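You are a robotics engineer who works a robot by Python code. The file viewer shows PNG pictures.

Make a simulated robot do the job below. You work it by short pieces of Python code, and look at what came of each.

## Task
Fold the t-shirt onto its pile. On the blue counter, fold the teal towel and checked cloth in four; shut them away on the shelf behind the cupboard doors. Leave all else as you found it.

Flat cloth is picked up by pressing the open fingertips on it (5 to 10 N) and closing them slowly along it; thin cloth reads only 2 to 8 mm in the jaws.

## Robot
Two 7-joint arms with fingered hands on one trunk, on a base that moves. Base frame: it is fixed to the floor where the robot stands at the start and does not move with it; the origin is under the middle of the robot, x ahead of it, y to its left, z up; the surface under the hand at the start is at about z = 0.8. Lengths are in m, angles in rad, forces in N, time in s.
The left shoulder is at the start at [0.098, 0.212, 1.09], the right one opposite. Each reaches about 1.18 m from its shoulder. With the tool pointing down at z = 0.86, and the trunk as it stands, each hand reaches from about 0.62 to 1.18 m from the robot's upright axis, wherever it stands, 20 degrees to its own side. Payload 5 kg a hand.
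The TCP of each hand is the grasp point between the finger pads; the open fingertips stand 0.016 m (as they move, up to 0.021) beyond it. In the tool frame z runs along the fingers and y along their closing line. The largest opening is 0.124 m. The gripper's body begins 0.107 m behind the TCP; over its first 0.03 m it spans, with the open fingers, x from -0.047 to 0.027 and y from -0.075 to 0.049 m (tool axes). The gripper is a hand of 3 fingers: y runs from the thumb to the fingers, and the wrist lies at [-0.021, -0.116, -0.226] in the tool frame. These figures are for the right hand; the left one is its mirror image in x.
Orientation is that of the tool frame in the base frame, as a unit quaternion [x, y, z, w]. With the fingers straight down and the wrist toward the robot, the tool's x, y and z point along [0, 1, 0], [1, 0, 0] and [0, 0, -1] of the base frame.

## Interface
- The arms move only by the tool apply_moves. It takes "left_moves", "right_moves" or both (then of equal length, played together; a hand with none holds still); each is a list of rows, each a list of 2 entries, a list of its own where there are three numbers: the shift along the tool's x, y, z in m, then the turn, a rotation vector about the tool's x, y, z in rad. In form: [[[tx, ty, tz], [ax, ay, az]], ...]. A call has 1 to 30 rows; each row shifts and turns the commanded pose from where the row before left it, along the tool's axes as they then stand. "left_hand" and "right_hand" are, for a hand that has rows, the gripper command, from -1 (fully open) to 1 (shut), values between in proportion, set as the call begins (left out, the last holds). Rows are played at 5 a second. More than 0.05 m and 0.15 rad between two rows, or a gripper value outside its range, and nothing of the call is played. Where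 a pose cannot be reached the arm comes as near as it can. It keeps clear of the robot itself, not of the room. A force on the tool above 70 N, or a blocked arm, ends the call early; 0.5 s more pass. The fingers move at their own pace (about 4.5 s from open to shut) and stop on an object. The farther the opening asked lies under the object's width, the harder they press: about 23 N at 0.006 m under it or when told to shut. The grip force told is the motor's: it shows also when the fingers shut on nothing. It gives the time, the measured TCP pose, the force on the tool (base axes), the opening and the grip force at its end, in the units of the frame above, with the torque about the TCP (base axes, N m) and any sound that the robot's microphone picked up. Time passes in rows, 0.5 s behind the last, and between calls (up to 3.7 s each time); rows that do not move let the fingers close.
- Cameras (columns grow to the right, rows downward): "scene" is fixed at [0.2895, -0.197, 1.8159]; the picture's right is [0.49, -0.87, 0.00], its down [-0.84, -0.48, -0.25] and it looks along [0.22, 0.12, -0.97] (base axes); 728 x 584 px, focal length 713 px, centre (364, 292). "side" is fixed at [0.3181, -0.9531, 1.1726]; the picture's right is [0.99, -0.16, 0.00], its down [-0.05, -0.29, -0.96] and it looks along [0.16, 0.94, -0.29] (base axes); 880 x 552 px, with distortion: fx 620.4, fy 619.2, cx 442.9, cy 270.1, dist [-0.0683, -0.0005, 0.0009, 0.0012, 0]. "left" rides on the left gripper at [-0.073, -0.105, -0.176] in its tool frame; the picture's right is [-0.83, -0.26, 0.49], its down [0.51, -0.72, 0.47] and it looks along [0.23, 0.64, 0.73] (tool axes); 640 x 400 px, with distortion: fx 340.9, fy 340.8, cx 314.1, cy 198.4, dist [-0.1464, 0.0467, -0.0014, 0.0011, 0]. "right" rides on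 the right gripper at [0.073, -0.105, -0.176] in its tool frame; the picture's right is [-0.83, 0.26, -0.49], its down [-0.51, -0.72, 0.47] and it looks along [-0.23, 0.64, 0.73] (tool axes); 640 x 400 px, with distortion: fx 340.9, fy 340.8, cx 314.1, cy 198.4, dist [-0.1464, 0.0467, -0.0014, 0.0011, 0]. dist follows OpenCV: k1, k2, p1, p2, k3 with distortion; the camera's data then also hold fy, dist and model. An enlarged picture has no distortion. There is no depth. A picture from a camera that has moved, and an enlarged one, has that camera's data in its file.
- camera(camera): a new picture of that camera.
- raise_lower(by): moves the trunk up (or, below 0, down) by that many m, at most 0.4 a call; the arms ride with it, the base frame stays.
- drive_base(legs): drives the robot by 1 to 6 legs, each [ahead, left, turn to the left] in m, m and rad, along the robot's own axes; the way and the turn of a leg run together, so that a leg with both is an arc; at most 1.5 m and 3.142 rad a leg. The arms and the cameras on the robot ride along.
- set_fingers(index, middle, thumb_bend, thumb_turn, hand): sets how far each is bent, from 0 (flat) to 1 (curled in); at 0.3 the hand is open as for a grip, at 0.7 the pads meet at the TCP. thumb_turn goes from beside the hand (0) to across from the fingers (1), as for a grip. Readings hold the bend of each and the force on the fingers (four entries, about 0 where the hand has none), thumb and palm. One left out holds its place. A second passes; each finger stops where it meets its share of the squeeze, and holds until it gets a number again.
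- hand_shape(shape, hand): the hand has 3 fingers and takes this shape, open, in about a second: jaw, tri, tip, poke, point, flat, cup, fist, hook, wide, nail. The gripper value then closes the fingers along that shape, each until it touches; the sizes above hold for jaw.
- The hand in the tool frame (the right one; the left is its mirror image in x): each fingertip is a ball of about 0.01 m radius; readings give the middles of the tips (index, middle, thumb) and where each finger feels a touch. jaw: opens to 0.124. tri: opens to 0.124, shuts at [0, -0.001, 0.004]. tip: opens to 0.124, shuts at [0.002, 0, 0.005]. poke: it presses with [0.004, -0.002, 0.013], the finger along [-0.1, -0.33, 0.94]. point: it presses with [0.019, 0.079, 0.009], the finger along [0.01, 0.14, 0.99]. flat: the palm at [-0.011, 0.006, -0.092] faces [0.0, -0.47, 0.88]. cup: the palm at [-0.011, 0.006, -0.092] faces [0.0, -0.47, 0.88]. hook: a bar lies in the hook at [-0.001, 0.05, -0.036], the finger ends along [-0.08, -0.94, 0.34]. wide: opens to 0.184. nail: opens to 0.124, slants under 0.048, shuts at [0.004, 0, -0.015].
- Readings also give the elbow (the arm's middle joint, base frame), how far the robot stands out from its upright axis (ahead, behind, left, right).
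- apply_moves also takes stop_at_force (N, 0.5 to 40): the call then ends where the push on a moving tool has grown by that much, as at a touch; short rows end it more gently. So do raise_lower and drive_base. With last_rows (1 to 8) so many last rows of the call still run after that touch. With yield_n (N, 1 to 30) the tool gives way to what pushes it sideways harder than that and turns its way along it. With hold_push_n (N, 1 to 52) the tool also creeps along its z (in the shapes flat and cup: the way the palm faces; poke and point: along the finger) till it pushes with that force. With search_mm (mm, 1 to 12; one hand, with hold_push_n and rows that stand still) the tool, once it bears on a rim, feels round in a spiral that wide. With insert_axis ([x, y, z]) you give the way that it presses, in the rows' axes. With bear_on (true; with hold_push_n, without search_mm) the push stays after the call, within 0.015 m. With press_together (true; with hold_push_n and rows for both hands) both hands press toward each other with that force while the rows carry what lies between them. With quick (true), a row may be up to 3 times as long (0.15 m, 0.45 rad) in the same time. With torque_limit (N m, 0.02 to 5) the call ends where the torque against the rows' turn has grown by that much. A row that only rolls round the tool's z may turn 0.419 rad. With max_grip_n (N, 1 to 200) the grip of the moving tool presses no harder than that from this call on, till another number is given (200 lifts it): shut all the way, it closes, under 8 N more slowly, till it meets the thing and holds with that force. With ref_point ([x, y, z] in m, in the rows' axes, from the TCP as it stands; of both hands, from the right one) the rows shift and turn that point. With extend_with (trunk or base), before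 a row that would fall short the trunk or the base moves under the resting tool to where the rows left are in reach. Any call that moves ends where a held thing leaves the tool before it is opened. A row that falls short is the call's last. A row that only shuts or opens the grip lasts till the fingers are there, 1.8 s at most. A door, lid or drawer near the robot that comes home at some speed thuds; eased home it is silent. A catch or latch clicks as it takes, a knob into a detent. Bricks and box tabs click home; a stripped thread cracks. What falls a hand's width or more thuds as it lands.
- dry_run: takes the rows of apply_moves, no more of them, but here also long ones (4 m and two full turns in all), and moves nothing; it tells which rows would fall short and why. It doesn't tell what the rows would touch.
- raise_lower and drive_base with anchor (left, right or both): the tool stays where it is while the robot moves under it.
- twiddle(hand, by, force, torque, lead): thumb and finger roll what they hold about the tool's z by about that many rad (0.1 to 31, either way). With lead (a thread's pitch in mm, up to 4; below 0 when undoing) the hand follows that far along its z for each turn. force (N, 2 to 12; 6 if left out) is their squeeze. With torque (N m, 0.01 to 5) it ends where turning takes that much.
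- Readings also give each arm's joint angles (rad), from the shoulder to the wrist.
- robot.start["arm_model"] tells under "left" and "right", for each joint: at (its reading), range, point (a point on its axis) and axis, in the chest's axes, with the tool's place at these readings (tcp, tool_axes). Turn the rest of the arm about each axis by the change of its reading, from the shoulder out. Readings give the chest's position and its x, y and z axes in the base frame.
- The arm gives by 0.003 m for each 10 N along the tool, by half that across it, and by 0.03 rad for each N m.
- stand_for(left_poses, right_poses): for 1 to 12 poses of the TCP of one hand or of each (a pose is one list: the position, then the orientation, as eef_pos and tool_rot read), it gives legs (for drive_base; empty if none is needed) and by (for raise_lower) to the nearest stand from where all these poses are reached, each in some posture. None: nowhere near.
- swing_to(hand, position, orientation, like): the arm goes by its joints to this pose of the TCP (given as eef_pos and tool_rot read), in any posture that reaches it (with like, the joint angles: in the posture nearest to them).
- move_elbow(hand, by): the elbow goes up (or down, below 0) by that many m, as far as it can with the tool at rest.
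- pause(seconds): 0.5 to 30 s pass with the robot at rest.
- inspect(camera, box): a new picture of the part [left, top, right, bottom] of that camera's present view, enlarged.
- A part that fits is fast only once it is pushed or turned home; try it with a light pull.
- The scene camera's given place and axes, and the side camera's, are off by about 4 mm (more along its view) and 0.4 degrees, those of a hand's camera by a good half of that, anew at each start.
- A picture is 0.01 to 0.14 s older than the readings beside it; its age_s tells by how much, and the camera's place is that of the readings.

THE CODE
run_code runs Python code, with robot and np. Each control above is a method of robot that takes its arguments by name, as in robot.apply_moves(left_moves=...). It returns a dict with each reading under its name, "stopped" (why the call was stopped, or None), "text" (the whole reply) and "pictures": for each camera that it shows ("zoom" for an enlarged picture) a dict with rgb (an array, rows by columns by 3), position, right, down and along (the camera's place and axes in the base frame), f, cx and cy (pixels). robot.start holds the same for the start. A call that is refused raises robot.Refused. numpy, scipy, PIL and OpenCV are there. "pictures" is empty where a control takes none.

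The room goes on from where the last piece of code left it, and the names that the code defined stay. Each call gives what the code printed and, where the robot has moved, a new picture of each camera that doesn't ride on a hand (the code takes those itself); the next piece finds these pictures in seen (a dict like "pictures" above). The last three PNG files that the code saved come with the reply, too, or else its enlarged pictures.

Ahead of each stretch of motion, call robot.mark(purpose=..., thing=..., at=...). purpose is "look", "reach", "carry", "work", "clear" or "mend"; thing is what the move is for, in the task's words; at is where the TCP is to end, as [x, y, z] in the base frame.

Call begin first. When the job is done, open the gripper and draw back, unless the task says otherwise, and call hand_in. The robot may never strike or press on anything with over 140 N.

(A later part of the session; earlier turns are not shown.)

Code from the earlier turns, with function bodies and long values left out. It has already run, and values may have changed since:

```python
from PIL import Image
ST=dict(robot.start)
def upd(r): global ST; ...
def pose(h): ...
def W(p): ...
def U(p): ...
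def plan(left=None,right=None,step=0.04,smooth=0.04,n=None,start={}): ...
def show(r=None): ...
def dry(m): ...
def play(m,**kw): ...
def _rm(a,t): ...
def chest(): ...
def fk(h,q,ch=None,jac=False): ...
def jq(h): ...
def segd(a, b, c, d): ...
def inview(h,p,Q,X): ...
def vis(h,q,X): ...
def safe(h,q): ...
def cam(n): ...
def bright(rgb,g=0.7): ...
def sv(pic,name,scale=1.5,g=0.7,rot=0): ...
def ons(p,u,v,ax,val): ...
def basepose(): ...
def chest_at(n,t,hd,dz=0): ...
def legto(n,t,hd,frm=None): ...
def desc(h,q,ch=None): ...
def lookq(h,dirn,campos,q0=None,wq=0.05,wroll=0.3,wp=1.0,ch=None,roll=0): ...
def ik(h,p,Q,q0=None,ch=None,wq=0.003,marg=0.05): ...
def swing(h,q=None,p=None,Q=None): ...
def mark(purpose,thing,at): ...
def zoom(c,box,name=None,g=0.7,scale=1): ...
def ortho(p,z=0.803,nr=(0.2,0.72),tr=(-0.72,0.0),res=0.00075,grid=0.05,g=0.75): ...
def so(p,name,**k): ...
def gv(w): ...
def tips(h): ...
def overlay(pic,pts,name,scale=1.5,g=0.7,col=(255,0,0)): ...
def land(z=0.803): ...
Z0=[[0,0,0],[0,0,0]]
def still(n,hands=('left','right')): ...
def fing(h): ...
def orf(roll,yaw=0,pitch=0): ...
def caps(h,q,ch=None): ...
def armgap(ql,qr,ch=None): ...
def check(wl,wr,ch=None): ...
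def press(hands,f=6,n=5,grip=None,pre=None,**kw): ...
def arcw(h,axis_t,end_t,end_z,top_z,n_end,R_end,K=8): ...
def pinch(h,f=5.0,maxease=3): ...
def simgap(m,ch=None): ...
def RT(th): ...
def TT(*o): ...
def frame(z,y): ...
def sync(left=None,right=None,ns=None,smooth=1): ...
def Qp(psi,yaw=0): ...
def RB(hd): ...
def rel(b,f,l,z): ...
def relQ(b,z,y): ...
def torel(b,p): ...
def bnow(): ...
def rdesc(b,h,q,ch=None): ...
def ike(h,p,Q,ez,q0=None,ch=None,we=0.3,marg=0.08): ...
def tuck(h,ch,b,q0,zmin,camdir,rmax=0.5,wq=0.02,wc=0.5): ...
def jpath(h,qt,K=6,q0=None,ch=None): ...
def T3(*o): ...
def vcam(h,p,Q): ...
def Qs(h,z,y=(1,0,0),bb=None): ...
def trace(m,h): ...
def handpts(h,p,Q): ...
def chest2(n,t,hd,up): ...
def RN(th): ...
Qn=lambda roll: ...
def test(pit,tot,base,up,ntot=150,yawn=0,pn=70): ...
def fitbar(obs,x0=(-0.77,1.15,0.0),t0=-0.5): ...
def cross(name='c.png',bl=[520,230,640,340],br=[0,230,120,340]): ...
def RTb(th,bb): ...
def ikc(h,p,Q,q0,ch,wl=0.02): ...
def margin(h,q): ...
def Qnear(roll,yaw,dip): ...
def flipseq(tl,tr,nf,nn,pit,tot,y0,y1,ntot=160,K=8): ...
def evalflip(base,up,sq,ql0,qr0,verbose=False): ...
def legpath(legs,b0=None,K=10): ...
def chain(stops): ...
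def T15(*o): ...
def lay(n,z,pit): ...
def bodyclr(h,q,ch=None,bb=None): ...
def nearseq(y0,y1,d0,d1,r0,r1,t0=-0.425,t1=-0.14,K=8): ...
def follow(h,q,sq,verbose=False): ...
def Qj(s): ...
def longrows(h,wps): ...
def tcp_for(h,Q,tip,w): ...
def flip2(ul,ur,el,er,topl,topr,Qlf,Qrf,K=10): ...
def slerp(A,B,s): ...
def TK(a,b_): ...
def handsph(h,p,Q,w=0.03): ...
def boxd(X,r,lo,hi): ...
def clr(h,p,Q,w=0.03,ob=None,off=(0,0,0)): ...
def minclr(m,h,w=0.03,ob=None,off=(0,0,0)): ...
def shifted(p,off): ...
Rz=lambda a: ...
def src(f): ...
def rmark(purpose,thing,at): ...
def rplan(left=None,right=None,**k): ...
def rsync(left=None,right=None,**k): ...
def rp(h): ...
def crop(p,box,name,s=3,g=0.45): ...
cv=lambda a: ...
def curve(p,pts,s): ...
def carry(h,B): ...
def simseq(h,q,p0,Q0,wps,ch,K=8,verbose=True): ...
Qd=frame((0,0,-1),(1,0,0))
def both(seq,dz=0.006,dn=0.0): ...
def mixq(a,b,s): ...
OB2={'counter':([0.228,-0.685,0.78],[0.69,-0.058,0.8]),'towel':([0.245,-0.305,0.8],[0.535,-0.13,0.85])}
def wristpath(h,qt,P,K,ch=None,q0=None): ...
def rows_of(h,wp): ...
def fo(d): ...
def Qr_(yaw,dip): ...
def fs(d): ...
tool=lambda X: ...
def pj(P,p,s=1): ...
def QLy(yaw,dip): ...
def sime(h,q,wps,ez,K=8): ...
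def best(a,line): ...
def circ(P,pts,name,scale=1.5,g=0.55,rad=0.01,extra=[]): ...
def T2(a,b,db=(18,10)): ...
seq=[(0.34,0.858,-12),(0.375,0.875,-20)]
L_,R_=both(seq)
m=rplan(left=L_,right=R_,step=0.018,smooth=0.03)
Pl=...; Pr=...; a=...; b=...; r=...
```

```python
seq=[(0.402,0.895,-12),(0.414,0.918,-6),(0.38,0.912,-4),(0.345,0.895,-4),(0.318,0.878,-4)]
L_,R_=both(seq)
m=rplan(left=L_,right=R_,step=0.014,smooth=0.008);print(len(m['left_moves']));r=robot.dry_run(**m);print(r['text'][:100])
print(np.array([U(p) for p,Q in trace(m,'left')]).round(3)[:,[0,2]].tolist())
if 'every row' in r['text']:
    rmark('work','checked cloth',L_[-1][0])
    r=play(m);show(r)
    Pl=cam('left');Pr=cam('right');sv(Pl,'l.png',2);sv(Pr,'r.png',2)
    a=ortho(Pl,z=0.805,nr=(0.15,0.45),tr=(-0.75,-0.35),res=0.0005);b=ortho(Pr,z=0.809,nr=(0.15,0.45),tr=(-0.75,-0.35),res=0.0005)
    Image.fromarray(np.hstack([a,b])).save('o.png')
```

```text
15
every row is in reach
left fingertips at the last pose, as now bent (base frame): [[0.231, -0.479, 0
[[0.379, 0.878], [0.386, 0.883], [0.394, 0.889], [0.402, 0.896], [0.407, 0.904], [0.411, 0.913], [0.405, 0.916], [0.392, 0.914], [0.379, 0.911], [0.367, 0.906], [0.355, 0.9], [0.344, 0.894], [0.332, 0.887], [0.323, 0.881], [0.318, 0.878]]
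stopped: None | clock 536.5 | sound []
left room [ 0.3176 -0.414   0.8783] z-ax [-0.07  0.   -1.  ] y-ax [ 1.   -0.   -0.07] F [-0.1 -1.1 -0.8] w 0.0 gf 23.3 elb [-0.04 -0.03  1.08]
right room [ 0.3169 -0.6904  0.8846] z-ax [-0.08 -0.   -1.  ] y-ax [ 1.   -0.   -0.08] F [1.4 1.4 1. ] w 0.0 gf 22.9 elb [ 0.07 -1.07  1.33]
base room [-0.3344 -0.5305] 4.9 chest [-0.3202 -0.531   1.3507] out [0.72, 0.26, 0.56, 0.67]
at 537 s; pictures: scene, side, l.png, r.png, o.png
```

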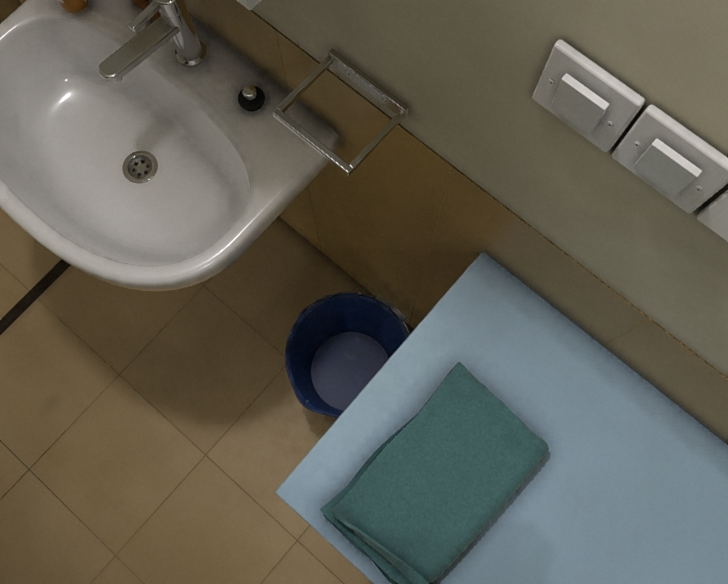

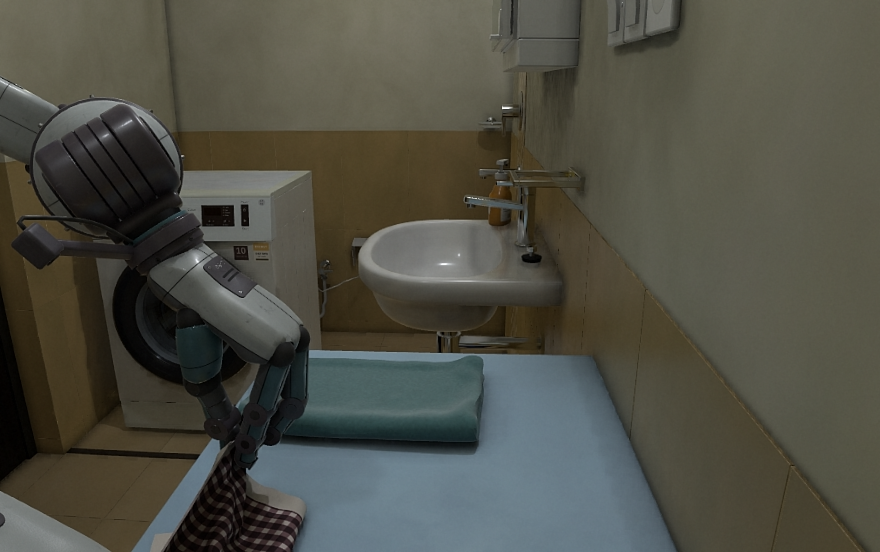

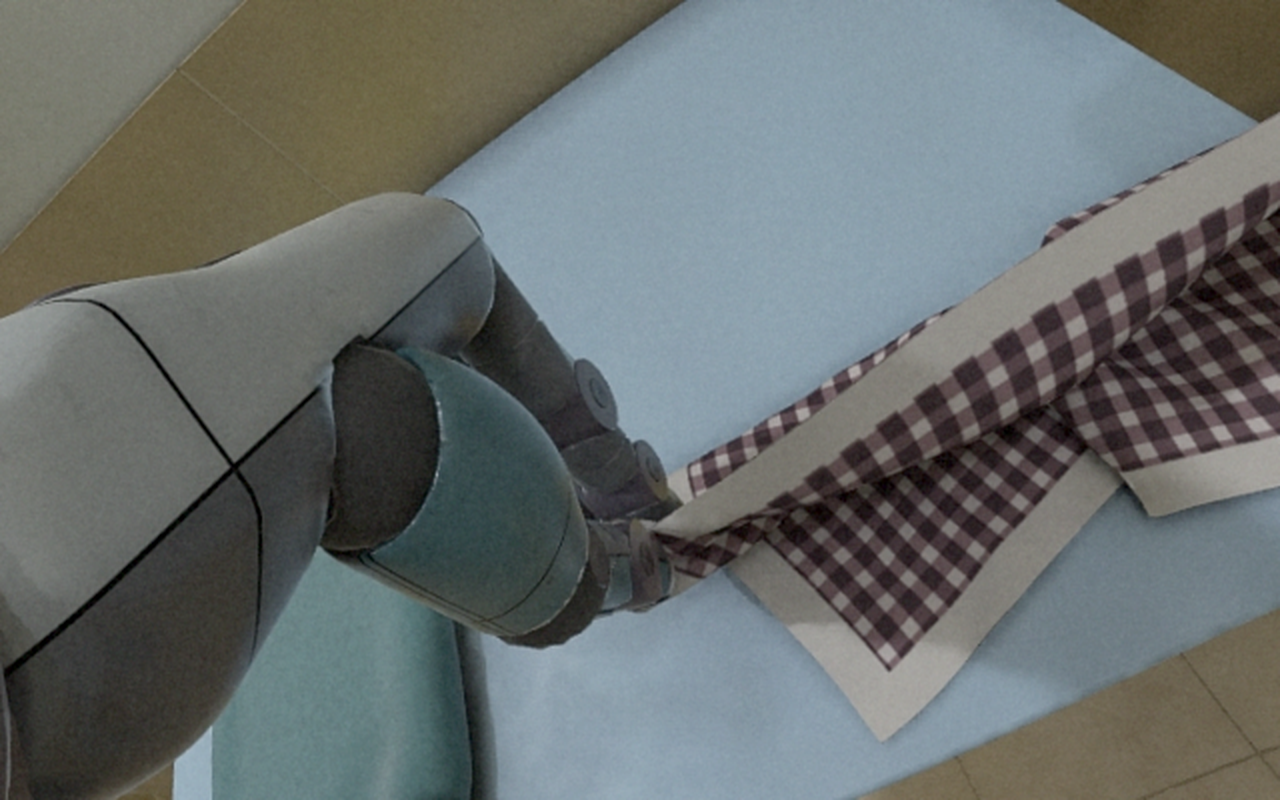

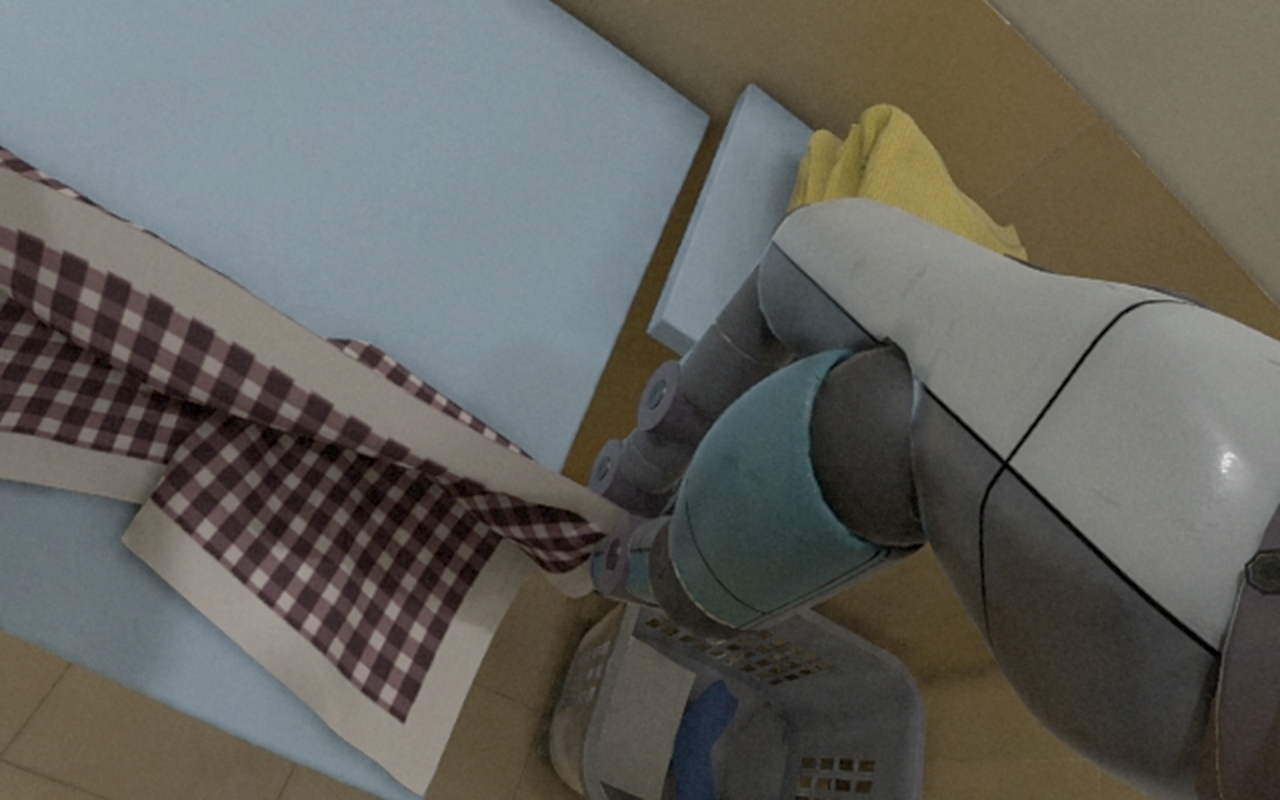

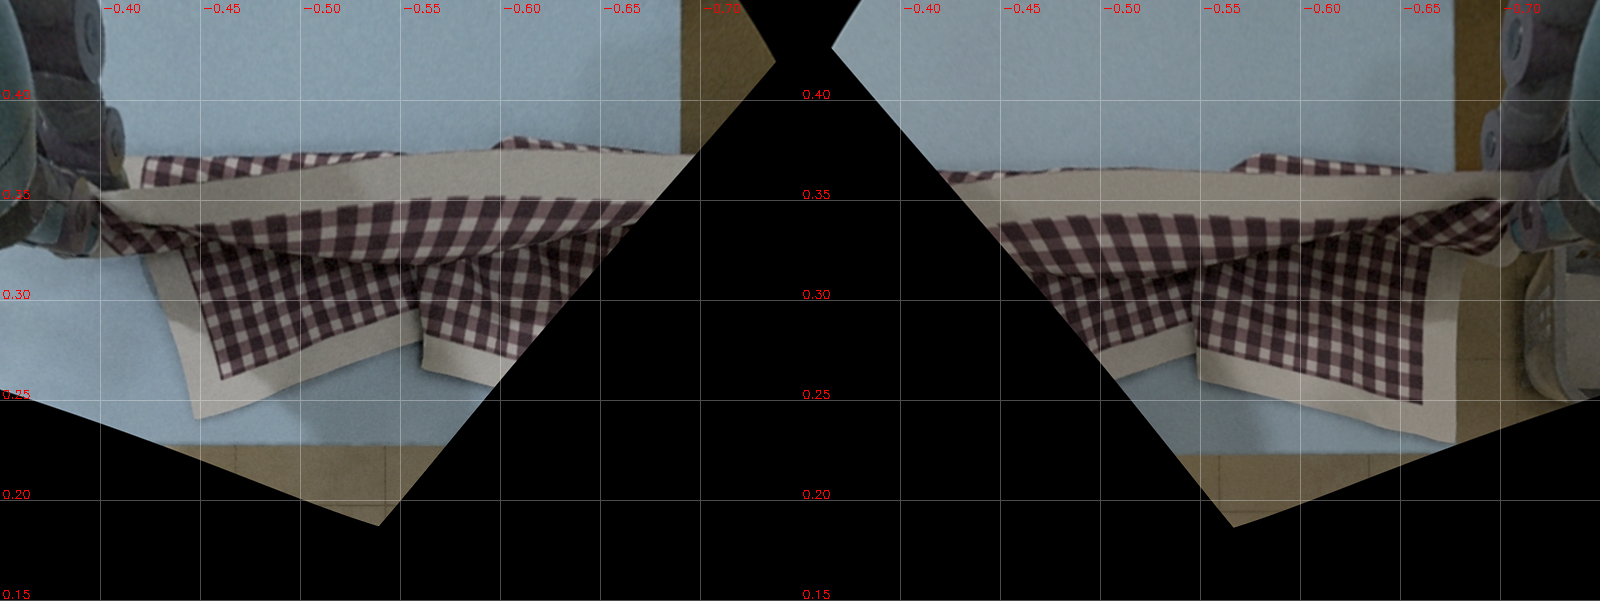

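```python
print(ST['left_fingertips'],ST['right_fingertips'])
print('L pat',ons(Pl,892/2,670/2,2,0.806),'A pat',ons(Pr,405/2,722/2,2,0.811),'edge R',ons(Pr,560/2,470/2,2,0.809),ons(Pr,300/2,765/2,2,0.809))
QL1=RN(-9)*RT(-33)*Qd;QR1=RN(9)*RT(-33)*Qd
def tcp_thumb(h,Q,c):
    return np.array(c)-U(Q.apply(np.array(ST[h+'_fingertips'][2])))
cL=np.array([0.261,-0.465,0.807+0.01+0.004]);cR=np.array([0.250,-0.657,0.812+0.01+0.004])
PL1=tcp_thumb('left',QL1,cL);PR1=tcp_thumb('right',QR1,cR);print(PL1,PR1)
for h,P,Q in(('left',PL1,QL1),('right',PR1,QR1)): print([ (P+U(Q.apply(np.array(t)))).round(3) for t in ST[h+'_fingertips']])
L_=[((0.292,-0.44,0.862),mixq(pose('left')[1],QL1,0.55)),(PL1+[0.002,0,0.01],QL1),(PL1,QL1)]
R_=[((0.286,-0.674,0.868),mixq(pose('right')[1],QR1,0.55)),(PR1+[0.002,0,0.01],QR1),(PR1,QR1)]
m=rsync(left=L_,right=R_,ns=[4,4,2],smooth=1);r=robot.dry_run(**m);print(r['text'][:300])
print(minclr(m,'left',0.0,OB2),minclr(m,'right',0.0,OB2),simgap(m)[:2])
```

```text
[[-0.0101, 0.0029, 0.0042], [0.0144, 0.0013, 0.0049], [0.0006, -0.0102, 0.004]] [[0.0092, 0.0041, 0.0051], [-0.0165, 0.0016, 0.0052], [-0.0009, -0.0081, 0.0044]]
L pat [ 0.2597 -0.4618  0.806 ] A pat [ 0.2481 -0.6613  0.811 ] edge R [ 0.366  -0.6774  0.809 ] [ 0.2229 -0.636   0.809 ]
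[ 0.2674 -0.4642  0.8299] [ 0.2544 -0.6574  0.8341]
[array([ 0.272, -0.474,  0.83 ]), array([ 0.271, -0.451,  0.824]), array([ 0.261, -0.465,  0.821])]
[array([ 0.261, -0.648,  0.834]), array([ 0.259, -0.673,  0.828]), array([ 0.25 , -0.657,  0.826])]
every row is in reach
left fingertips at the last pose, as now bent (base frame): [[0.173, -0.519, 0.829], [0.177, -0.495, 0.824], [0.164, -0.507, 0.821]]
right fingertips at the last pose, as now bent (base frame): [[0.128, -0.686, 0.834], [0.121, -0.711, 0.828], [0.116, -0.694, 0.826]]
{'counter': 0.011, 'towel': 0.091} {'counter': 0.015, 'towel': 0.334} ((np.float64(0.028), 'cam', 'cam'), 8)
at 537 s; pictures: scene, side
```

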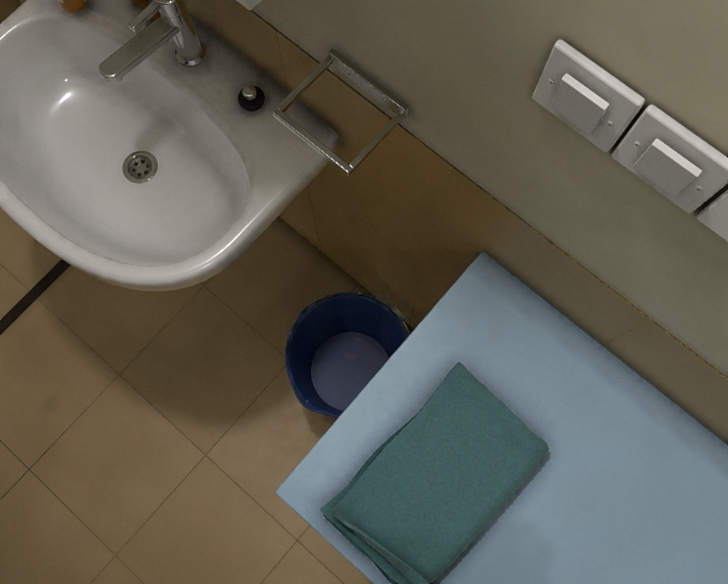

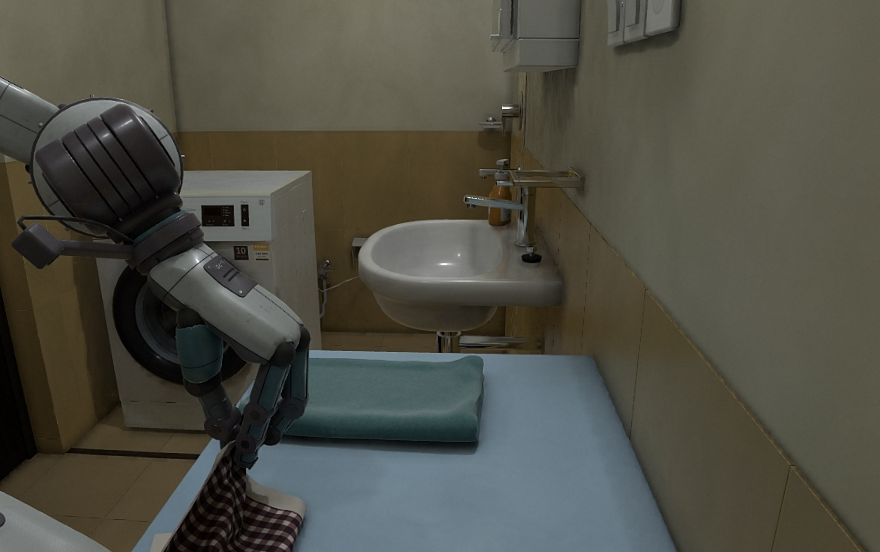

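```python
QL1=Rz(-9)*RT(-42)*Qd;QR1=Rz(9)*RT(-42)*Qd
PL1=tcp_thumb('left',QL1,cL);PR1=tcp_thumb('right',QR1,cR);print(PL1,PR1)
for h,P,Q in(('left',PL1,QL1),('right',PR1,QR1)): print([ (P+U(Q.apply(np.array(t)))).round(3) for t in ST[h+'_fingertips']])
L_=[((0.292,-0.438,0.862),mixq(pose('left')[1],QL1,0.55)),(PL1+[0.002,0,0.009],QL1),(PL1,QL1)]
R_=[((0.286,-0.675,0.868),mixq(pose('right')[1],QR1,0.55)),(PR1+[0.002,0,0.009],QR1),(PR1,QR1)]
m=rsync(left=L_,right=R_,ns=[5,4,2],smooth=1);r=robot.dry_run(**m);print(r['text'][:40])
print(minclr(m,'left',0.0,OB2),minclr(m,'right',0.0,OB2),simgap(m)[:2])
if 'every row' in r['text'] and simgap(m)[0][0]>0.02:
    rmark('work','checked cloth',PL1)
    r=play(m);show(r);print(jq('left').round(2),jq('right').round(2))
    Pl=cam('left');Pr=cam('right');sv(Pl,'l.png',2);sv(Pr,'r.png',2)
```

```text
[ 0.2657 -0.4664  0.8308] [ 0.2529 -0.6556  0.8347]
[array([ 0.269, -0.477,  0.83 ]), array([ 0.272, -0.453,  0.828]), array([ 0.261, -0.465,  0.821])]
[array([ 0.258, -0.646,  0.834]), array([ 0.26 , -0.671,  0.832]), array([ 0.25 , -0.657,  0.826])]
every row is in reach
left fingertips at
{'counter': 0.011, 'towel': 0.09} {'counter': 0.015, 'towel': 0.328} ((np.float64(0.057), 'cam', 'cam'), 9)
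stopped: None | clock 540.5 | sound []
left room [ 0.2665 -0.4666  0.8317] z-ax [ 0.66 -0.11 -0.74] y-ax [ 0.74 -0.12  0.67] F [-1.  -0.6  0.2] w 0.0 gf 22.9 elb [-0.18 -0.03  0.99]
right room [ 0.2539 -0.6558  0.8333] z-ax [ 0.66  0.11 -0.74] y-ax [0.73 0.12 0.67] F [-0.1  1.2  2.6] w 0.0 gf 23.2 elb [ 0.03 -1.07  1.18]
base room [-0.3344 -0.5304] 4.9 chest [-0.3202 -0.531   1.351 ] out [0.62, 0.26, 0.57, 0.66]
[ 0.65  0.69 -1.22  1.99 -0.79 -0.93  1.54] [ 1.36  0.9  -2.16  2.09 -0.75 -1.4   2.13]
at 541 s; pictures: scene, side, l.png, r.png
```

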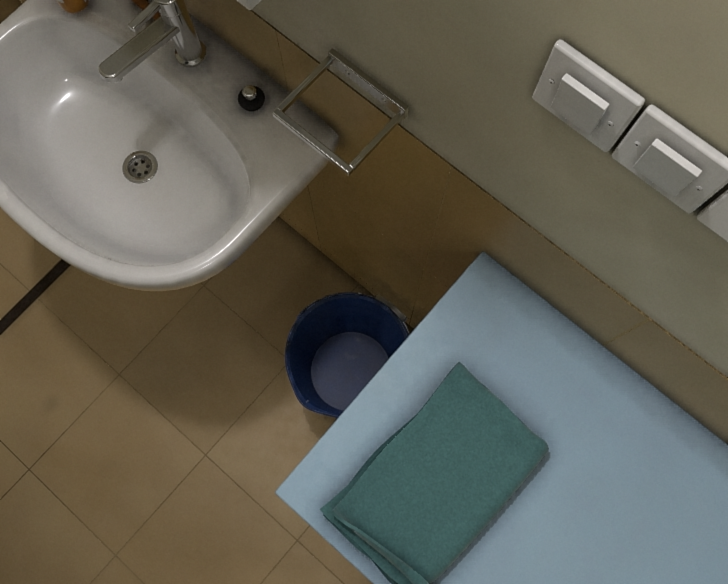

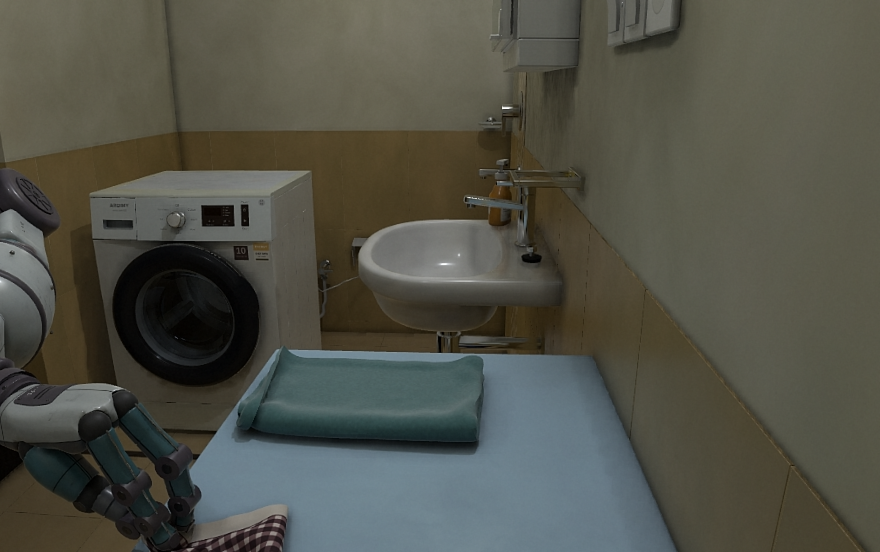

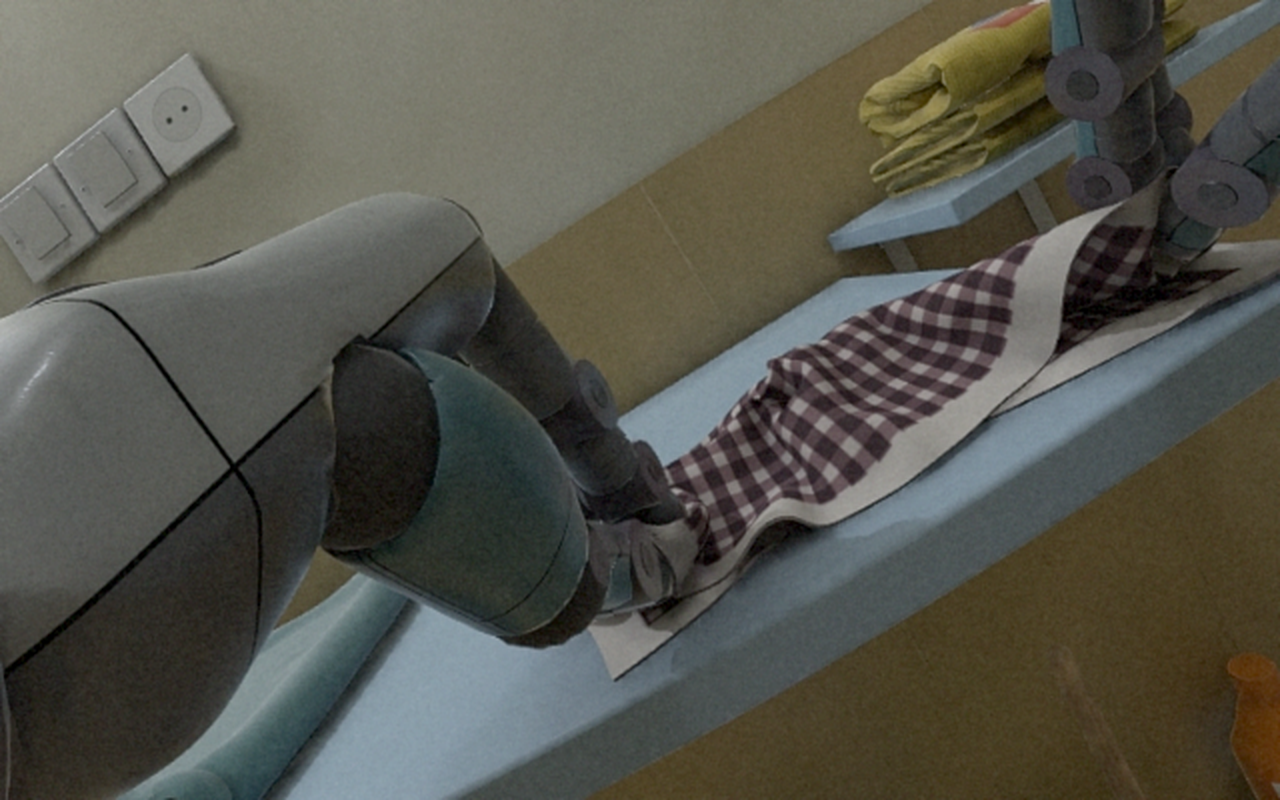

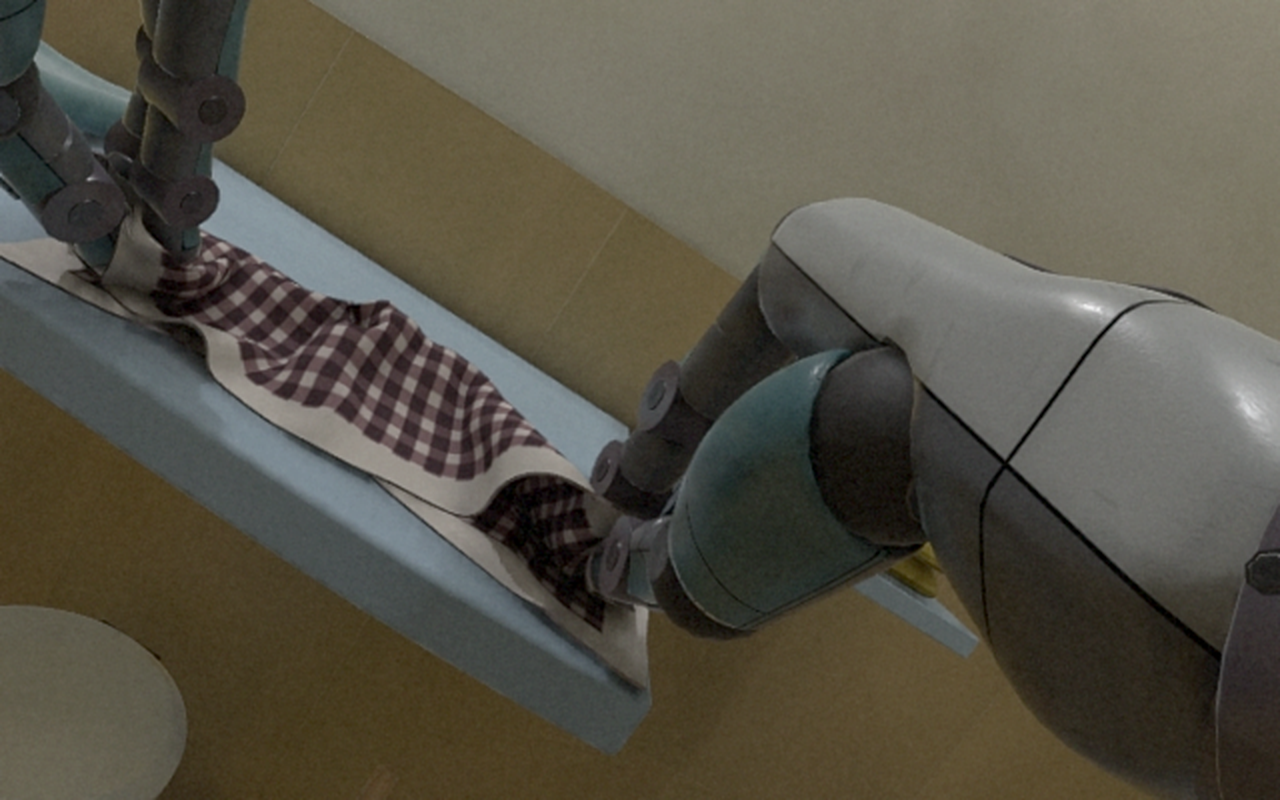

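```python
F0={h:U(ST[h+'_ft_force']).copy() for h in('left','right')}
r=upd(robot.apply_moves(**still(6),hold_push_n=3.5));show(r)
print({h:(U(ST[h+'_ft_force'])-F0[h]).round(1) for h in F0})
print(r['text'][:1500])
```

```text
stopped: None | clock 542.4 | sound []
left room [ 0.2683 -0.4669  0.828 ] z-ax [ 0.66 -0.11 -0.74] y-ax [ 0.74 -0.12  0.67] F [-0.8 -0.6  0.5] w 0.0 gf 23.6 elb [-0.18 -0.03  0.99]
right room [ 0.255  -0.656   0.8325] z-ax [ 0.66  0.11 -0.74] y-ax [0.73 0.12 0.67] F [0.2 1.5 2.5] w 0.0 gf 22.6 elb [ 0.03 -1.07  1.18]
base room [-0.3344 -0.5304] 4.9 chest [-0.3201 -0.531   1.351 ] out [0.63, 0.26, 0.57, 0.66]
{'left': array([0.2, 0. , 0.3]), 'right': array([ 0.4,  0.3, -0.1])}
clock: 542.4
left_eef_pos: [0.1704, -0.5108, 0.828]
left_tool_rot: [0.767, 0.532, 0.202, 0.295]
left_ft_force: [-0.9, -0.4, 0.5]
left_mean force: [-0.93, -0.27, 0.32]
left_ft_torque: [0.04, 0.06, 0.14]
left_grip_width: 0.0
left_finger_force: 23.6
left_shape: jaw
left_bend: [0.7, 0.72, 0.7, 1.0]
left_finger forces: [0.1, 0.0, 0.1, 0.0, 0.1, 0.0]
left_fingertips: [[-0.0101, 0.0029, 0.0042], [0.0144, 0.0013, 0.0049], [0.0014, -0.0109, 0.0037]]
left_joint angles: [0.648, 0.682, -1.222, 1.983, -0.799, -0.927, 1.546]
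left_elbow: [-0.1839, 0.0069, 0.989]
right_eef_pos: [0.1199, -0.6935, 0.8325]
right_tool_rot: [0.673, 0.646, 0.25, 0.26]
right_ft_force: [0.5, 1.4, 2.5]
right_mean force: [0.31, 1.18, 2.6]
right_ft_torque: [-0.14, 0.46, -0.24]
right_grip_width: 0.0
right_finger_force: 22.6
right_shape: jaw
right_bend: [0.7, 0.71, 0.7, 1.0]
right_finger forces: [0.0, 0.0, 0.0, 0.1, 0.0, 0.1]
right_fingertips: [[0.0099, 0.0028, 0.0053], [-0.0165, 0.0016, 0.0052], [-0.001, -0.009, 0.0039]]
right_joint angles: [1.358, 0.901, -2.157, 2.091, -0.747, -1.396, 2.129]
right_elbow: [-0.1868, -1.055, 1.1849]
left joints allow a turn about the tool's z of: [2.094, -3.142]
right joints allow a turn about the tool's z of: [3.491, -1.745]
trunk travel left (down, up): [-0.529, 0.034]
robot x, y, heading: [-0.4329, -0.4536, -0.114]
stands out: [0.63, 0.26, 0.57, 0.66]
chest position: [-0.419, -0.457, 1.351]
chest axes: [[0.9624, -0.1072, -0.2495], [0.1107, 0.9939, 0.0], [0.2479, -0.0276, 0.9684]]
at 543 s; pictures: scene, side
```

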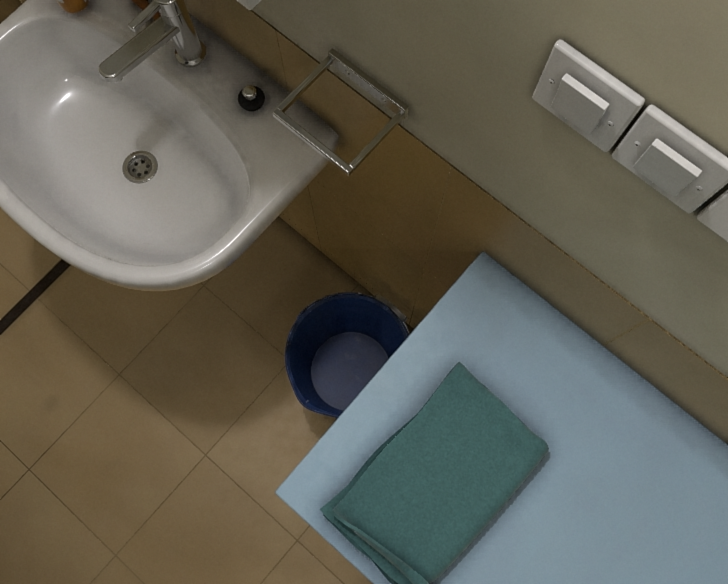

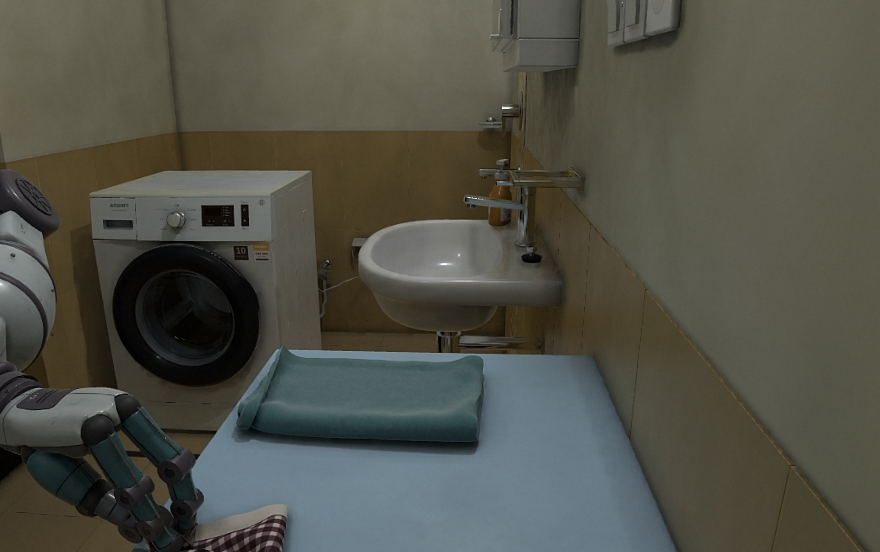

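```python
r=upd(robot.apply_moves(**still(7),hold_push_n=5.5));show(r)
print({h:(U(ST[h+'_ft_force'])-F0[h]).round(1) for h in F0},ST['left_finger forces'],ST['right_finger forces'])
zl=zoom('left',[220,200,420,370],'zl.png',0.55,2);zr=zoom('right',[200,200,400,370],'zr.png',0.55,2)
```

```text
stopped: None | clock 547.9 | sound []
left room [ 0.2715 -0.4677  0.8259] z-ax [ 0.66 -0.11 -0.74] y-ax [ 0.73 -0.12  0.67] F [-1.7 -1.1  4.3] w 0.0 gf 23.1 elb [-0.18 -0.03  0.99]
right room [ 0.2576 -0.655   0.8295] z-ax [ 0.67  0.11 -0.74] y-ax [0.73 0.12 0.67] F [-0.1  1.1  2.7] w 0.0 gf 22.7 elb [ 0.03 -1.07  1.18]
base room [-0.3344 -0.5304] 4.9 chest [-0.3205 -0.5313  1.3514] out [0.63, 0.26, 0.57, 0.66]
{'left': array([-0.7, -0.5,  4.1]), 'right': array([ 0. , -0.1,  0.1])} [0.0, 0.1, 0.0, 0.0, 2.4, 0.0] [0.0, 0.1, 0.1, 0.0, 0.0, 0.0]
at 549 s; pictures: scene, side, zl.png, zr.png
```

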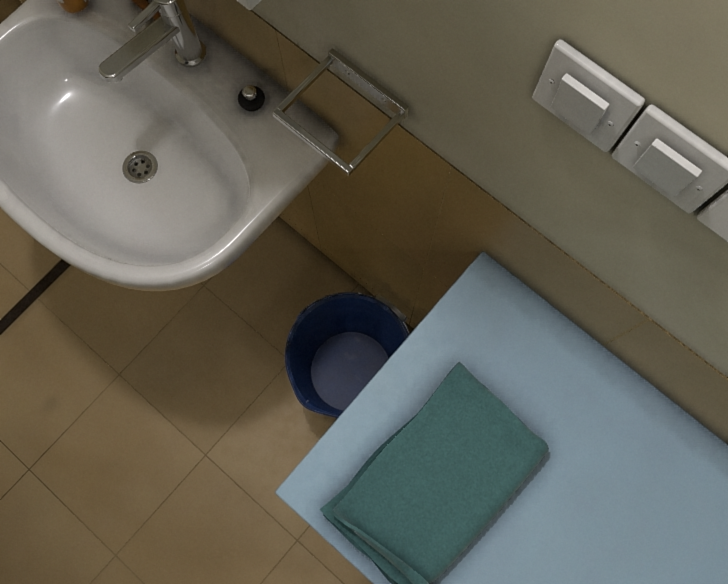

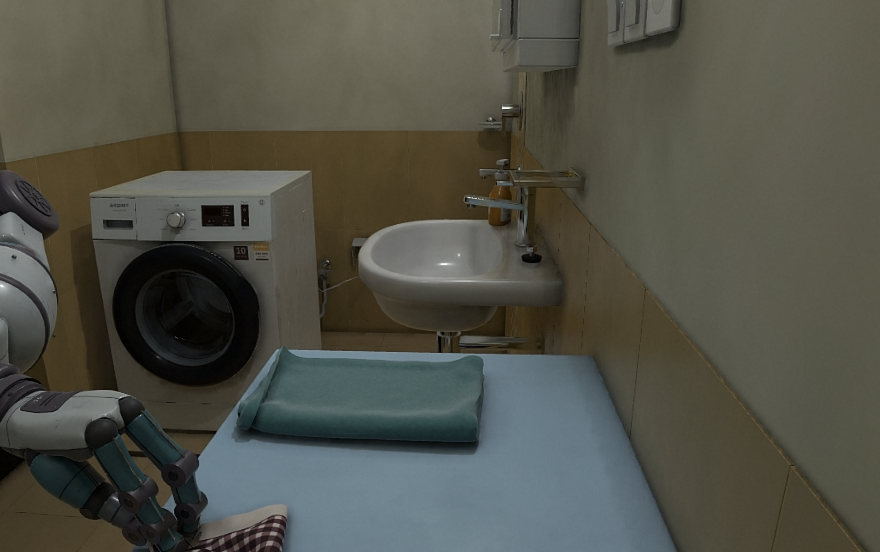

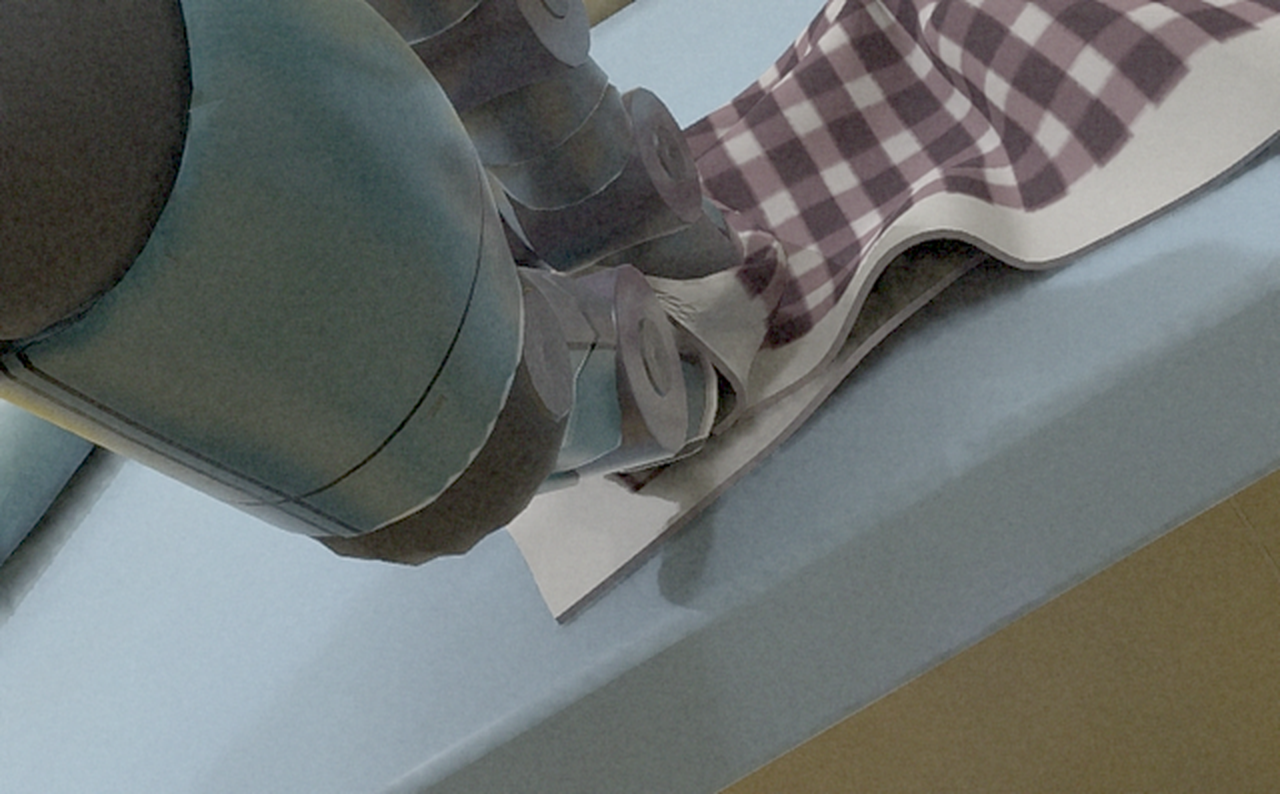

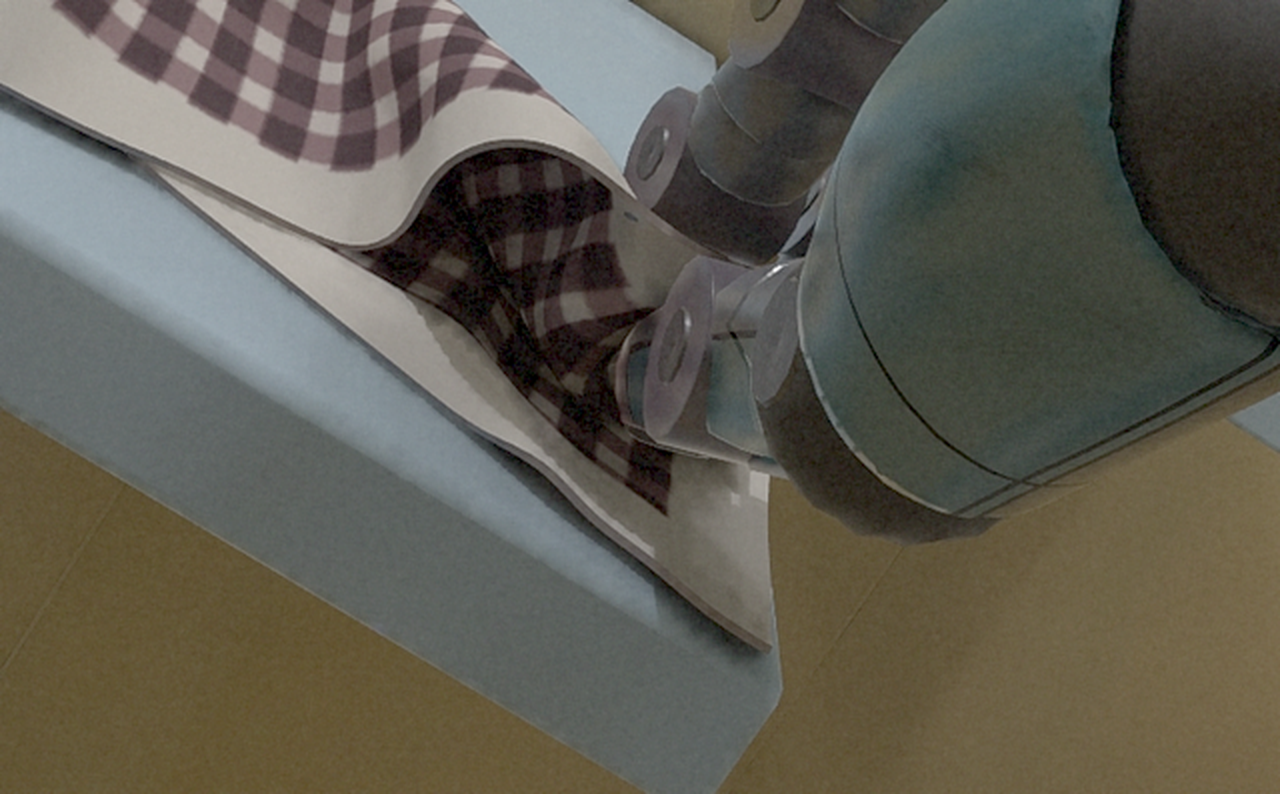

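```python
p=rp('right');m=rplan(right=[(p+[-0.004,-0.001,-0.008],pose('right')[1])],n=8)
r=play(m,stop_at_force=2.5);show(r)
print({h:(U(ST[h+'_ft_force'])-F0[h]).round(1) for h in F0},ST['left_finger forces'],ST['right_finger forces'])
```

```text
stopped: stopped in row 8 (right hand): the force on the tool changed by as much as was asked; the commanded pose now lies on the row's line, as far along as the tool got | clock 554.6 | sound []
left room [ 0.2713 -0.4674  0.8262] z-ax [ 0.66 -0.11 -0.74] y-ax [ 0.74 -0.11  0.67] F [-0.9 -0.7  0.6] w 0.0 gf 23.0 elb [-0.18 -0.03  0.99]
right room [ 0.2543 -0.6562  0.8244] z-ax [ 0.66  0.11 -0.74] y-ax [0.73 0.12 0.67] F [-0.   1.1  3.3] w 0.0 gf 23.2 elb [ 0.02 -1.07  1.18]
base room [-0.3344 -0.5304] 4.9 chest [-0.3201 -0.5312  1.3512] out [0.63, 0.26, 0.57, 0.66]
{'left': array([ 0.1, -0.1,  0.4]), 'right': array([ 0.1, -0.1,  0.7])} [0.0, 0.1, 0.0, 0.0, 0.1, 0.0] [0.0, 0.1, 0.1, 0.0, 0.3, 0.1]
at 555 s; pictures: scene, side
```

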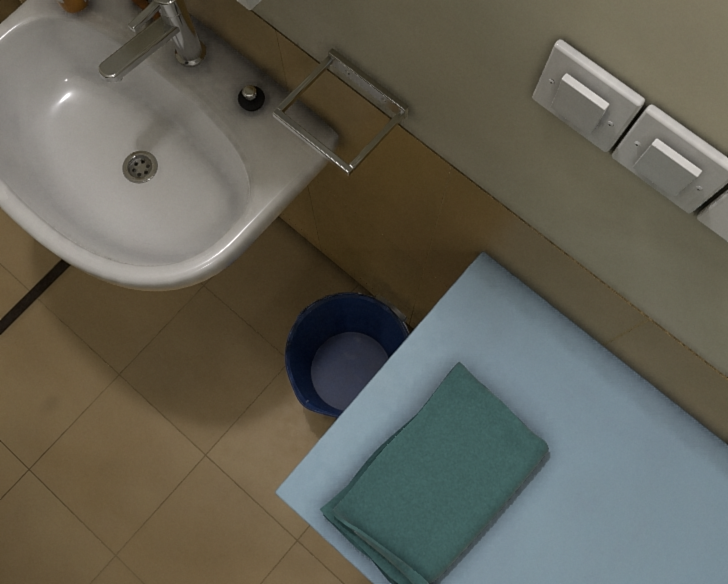

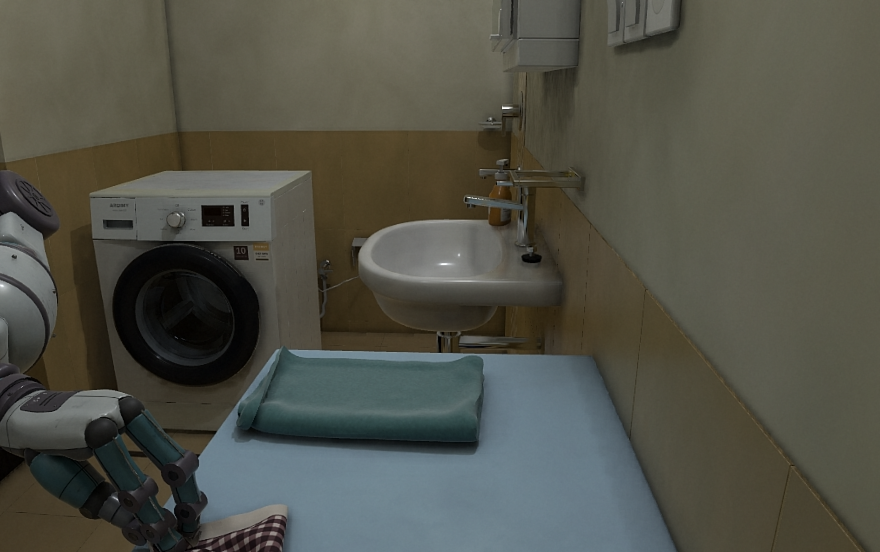

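```python
pl,Ql=rp('left'),pose('left')[1];pr,Qr=rp('right'),pose('right')[1]
m=rplan(left=[((0.272,-0.398,pl[2]),Ql)],right=[((0.265,-0.665,pr[2]),Qr)],n=11)
m={k:[Z0]*3+v for k,v in m.items()}
rmark('work','checked cloth',(0.272,-0.398,pl[2]))
r=play(m,hold_push_n=5.0);show(r)
print({h:(U(ST[h+'_ft_force'])-F0[h]).round(1) for h in F0},ST['left_finger forces'],ST['right_finger forces'])
Pl=cam('left');Pr=cam('right');sv(Pl,'l.png',2);sv(Pr,'r.png',2)
```

```text
stopped: None | clock 557.9 | sound []
left room [ 0.2753 -0.4002  0.8265] z-ax [ 0.66 -0.11 -0.74] y-ax [ 0.73 -0.12  0.67] F [-0.7 -3.1  8.6] w 0.0 gf 23.2 elb [-0.21  0.01  1.02]
right room [ 0.2646 -0.6645  0.8241] z-ax [ 0.66  0.11 -0.74] y-ax [0.73 0.12 0.67] F [-0.8  1.9  4.9] w 0.0 gf 23.3 elb [ 0.02 -1.07  1.18]
base room [-0.3344 -0.5304] 4.9 chest [-0.3209 -0.5315  1.3513] out [0.64, 0.26, 0.62, 0.66]
{'left': array([ 0.3, -2.5,  8.4]), 'right': array([-0.6,  0.7,  2.3])} [0.0, 0.0, 0.0, 0.1, 5.1, 0.0] [0.0, 0.1, 0.0, 0.0, 1.5, 0.0]
at 558 s; pictures: scene, side, l.png, r.png
```

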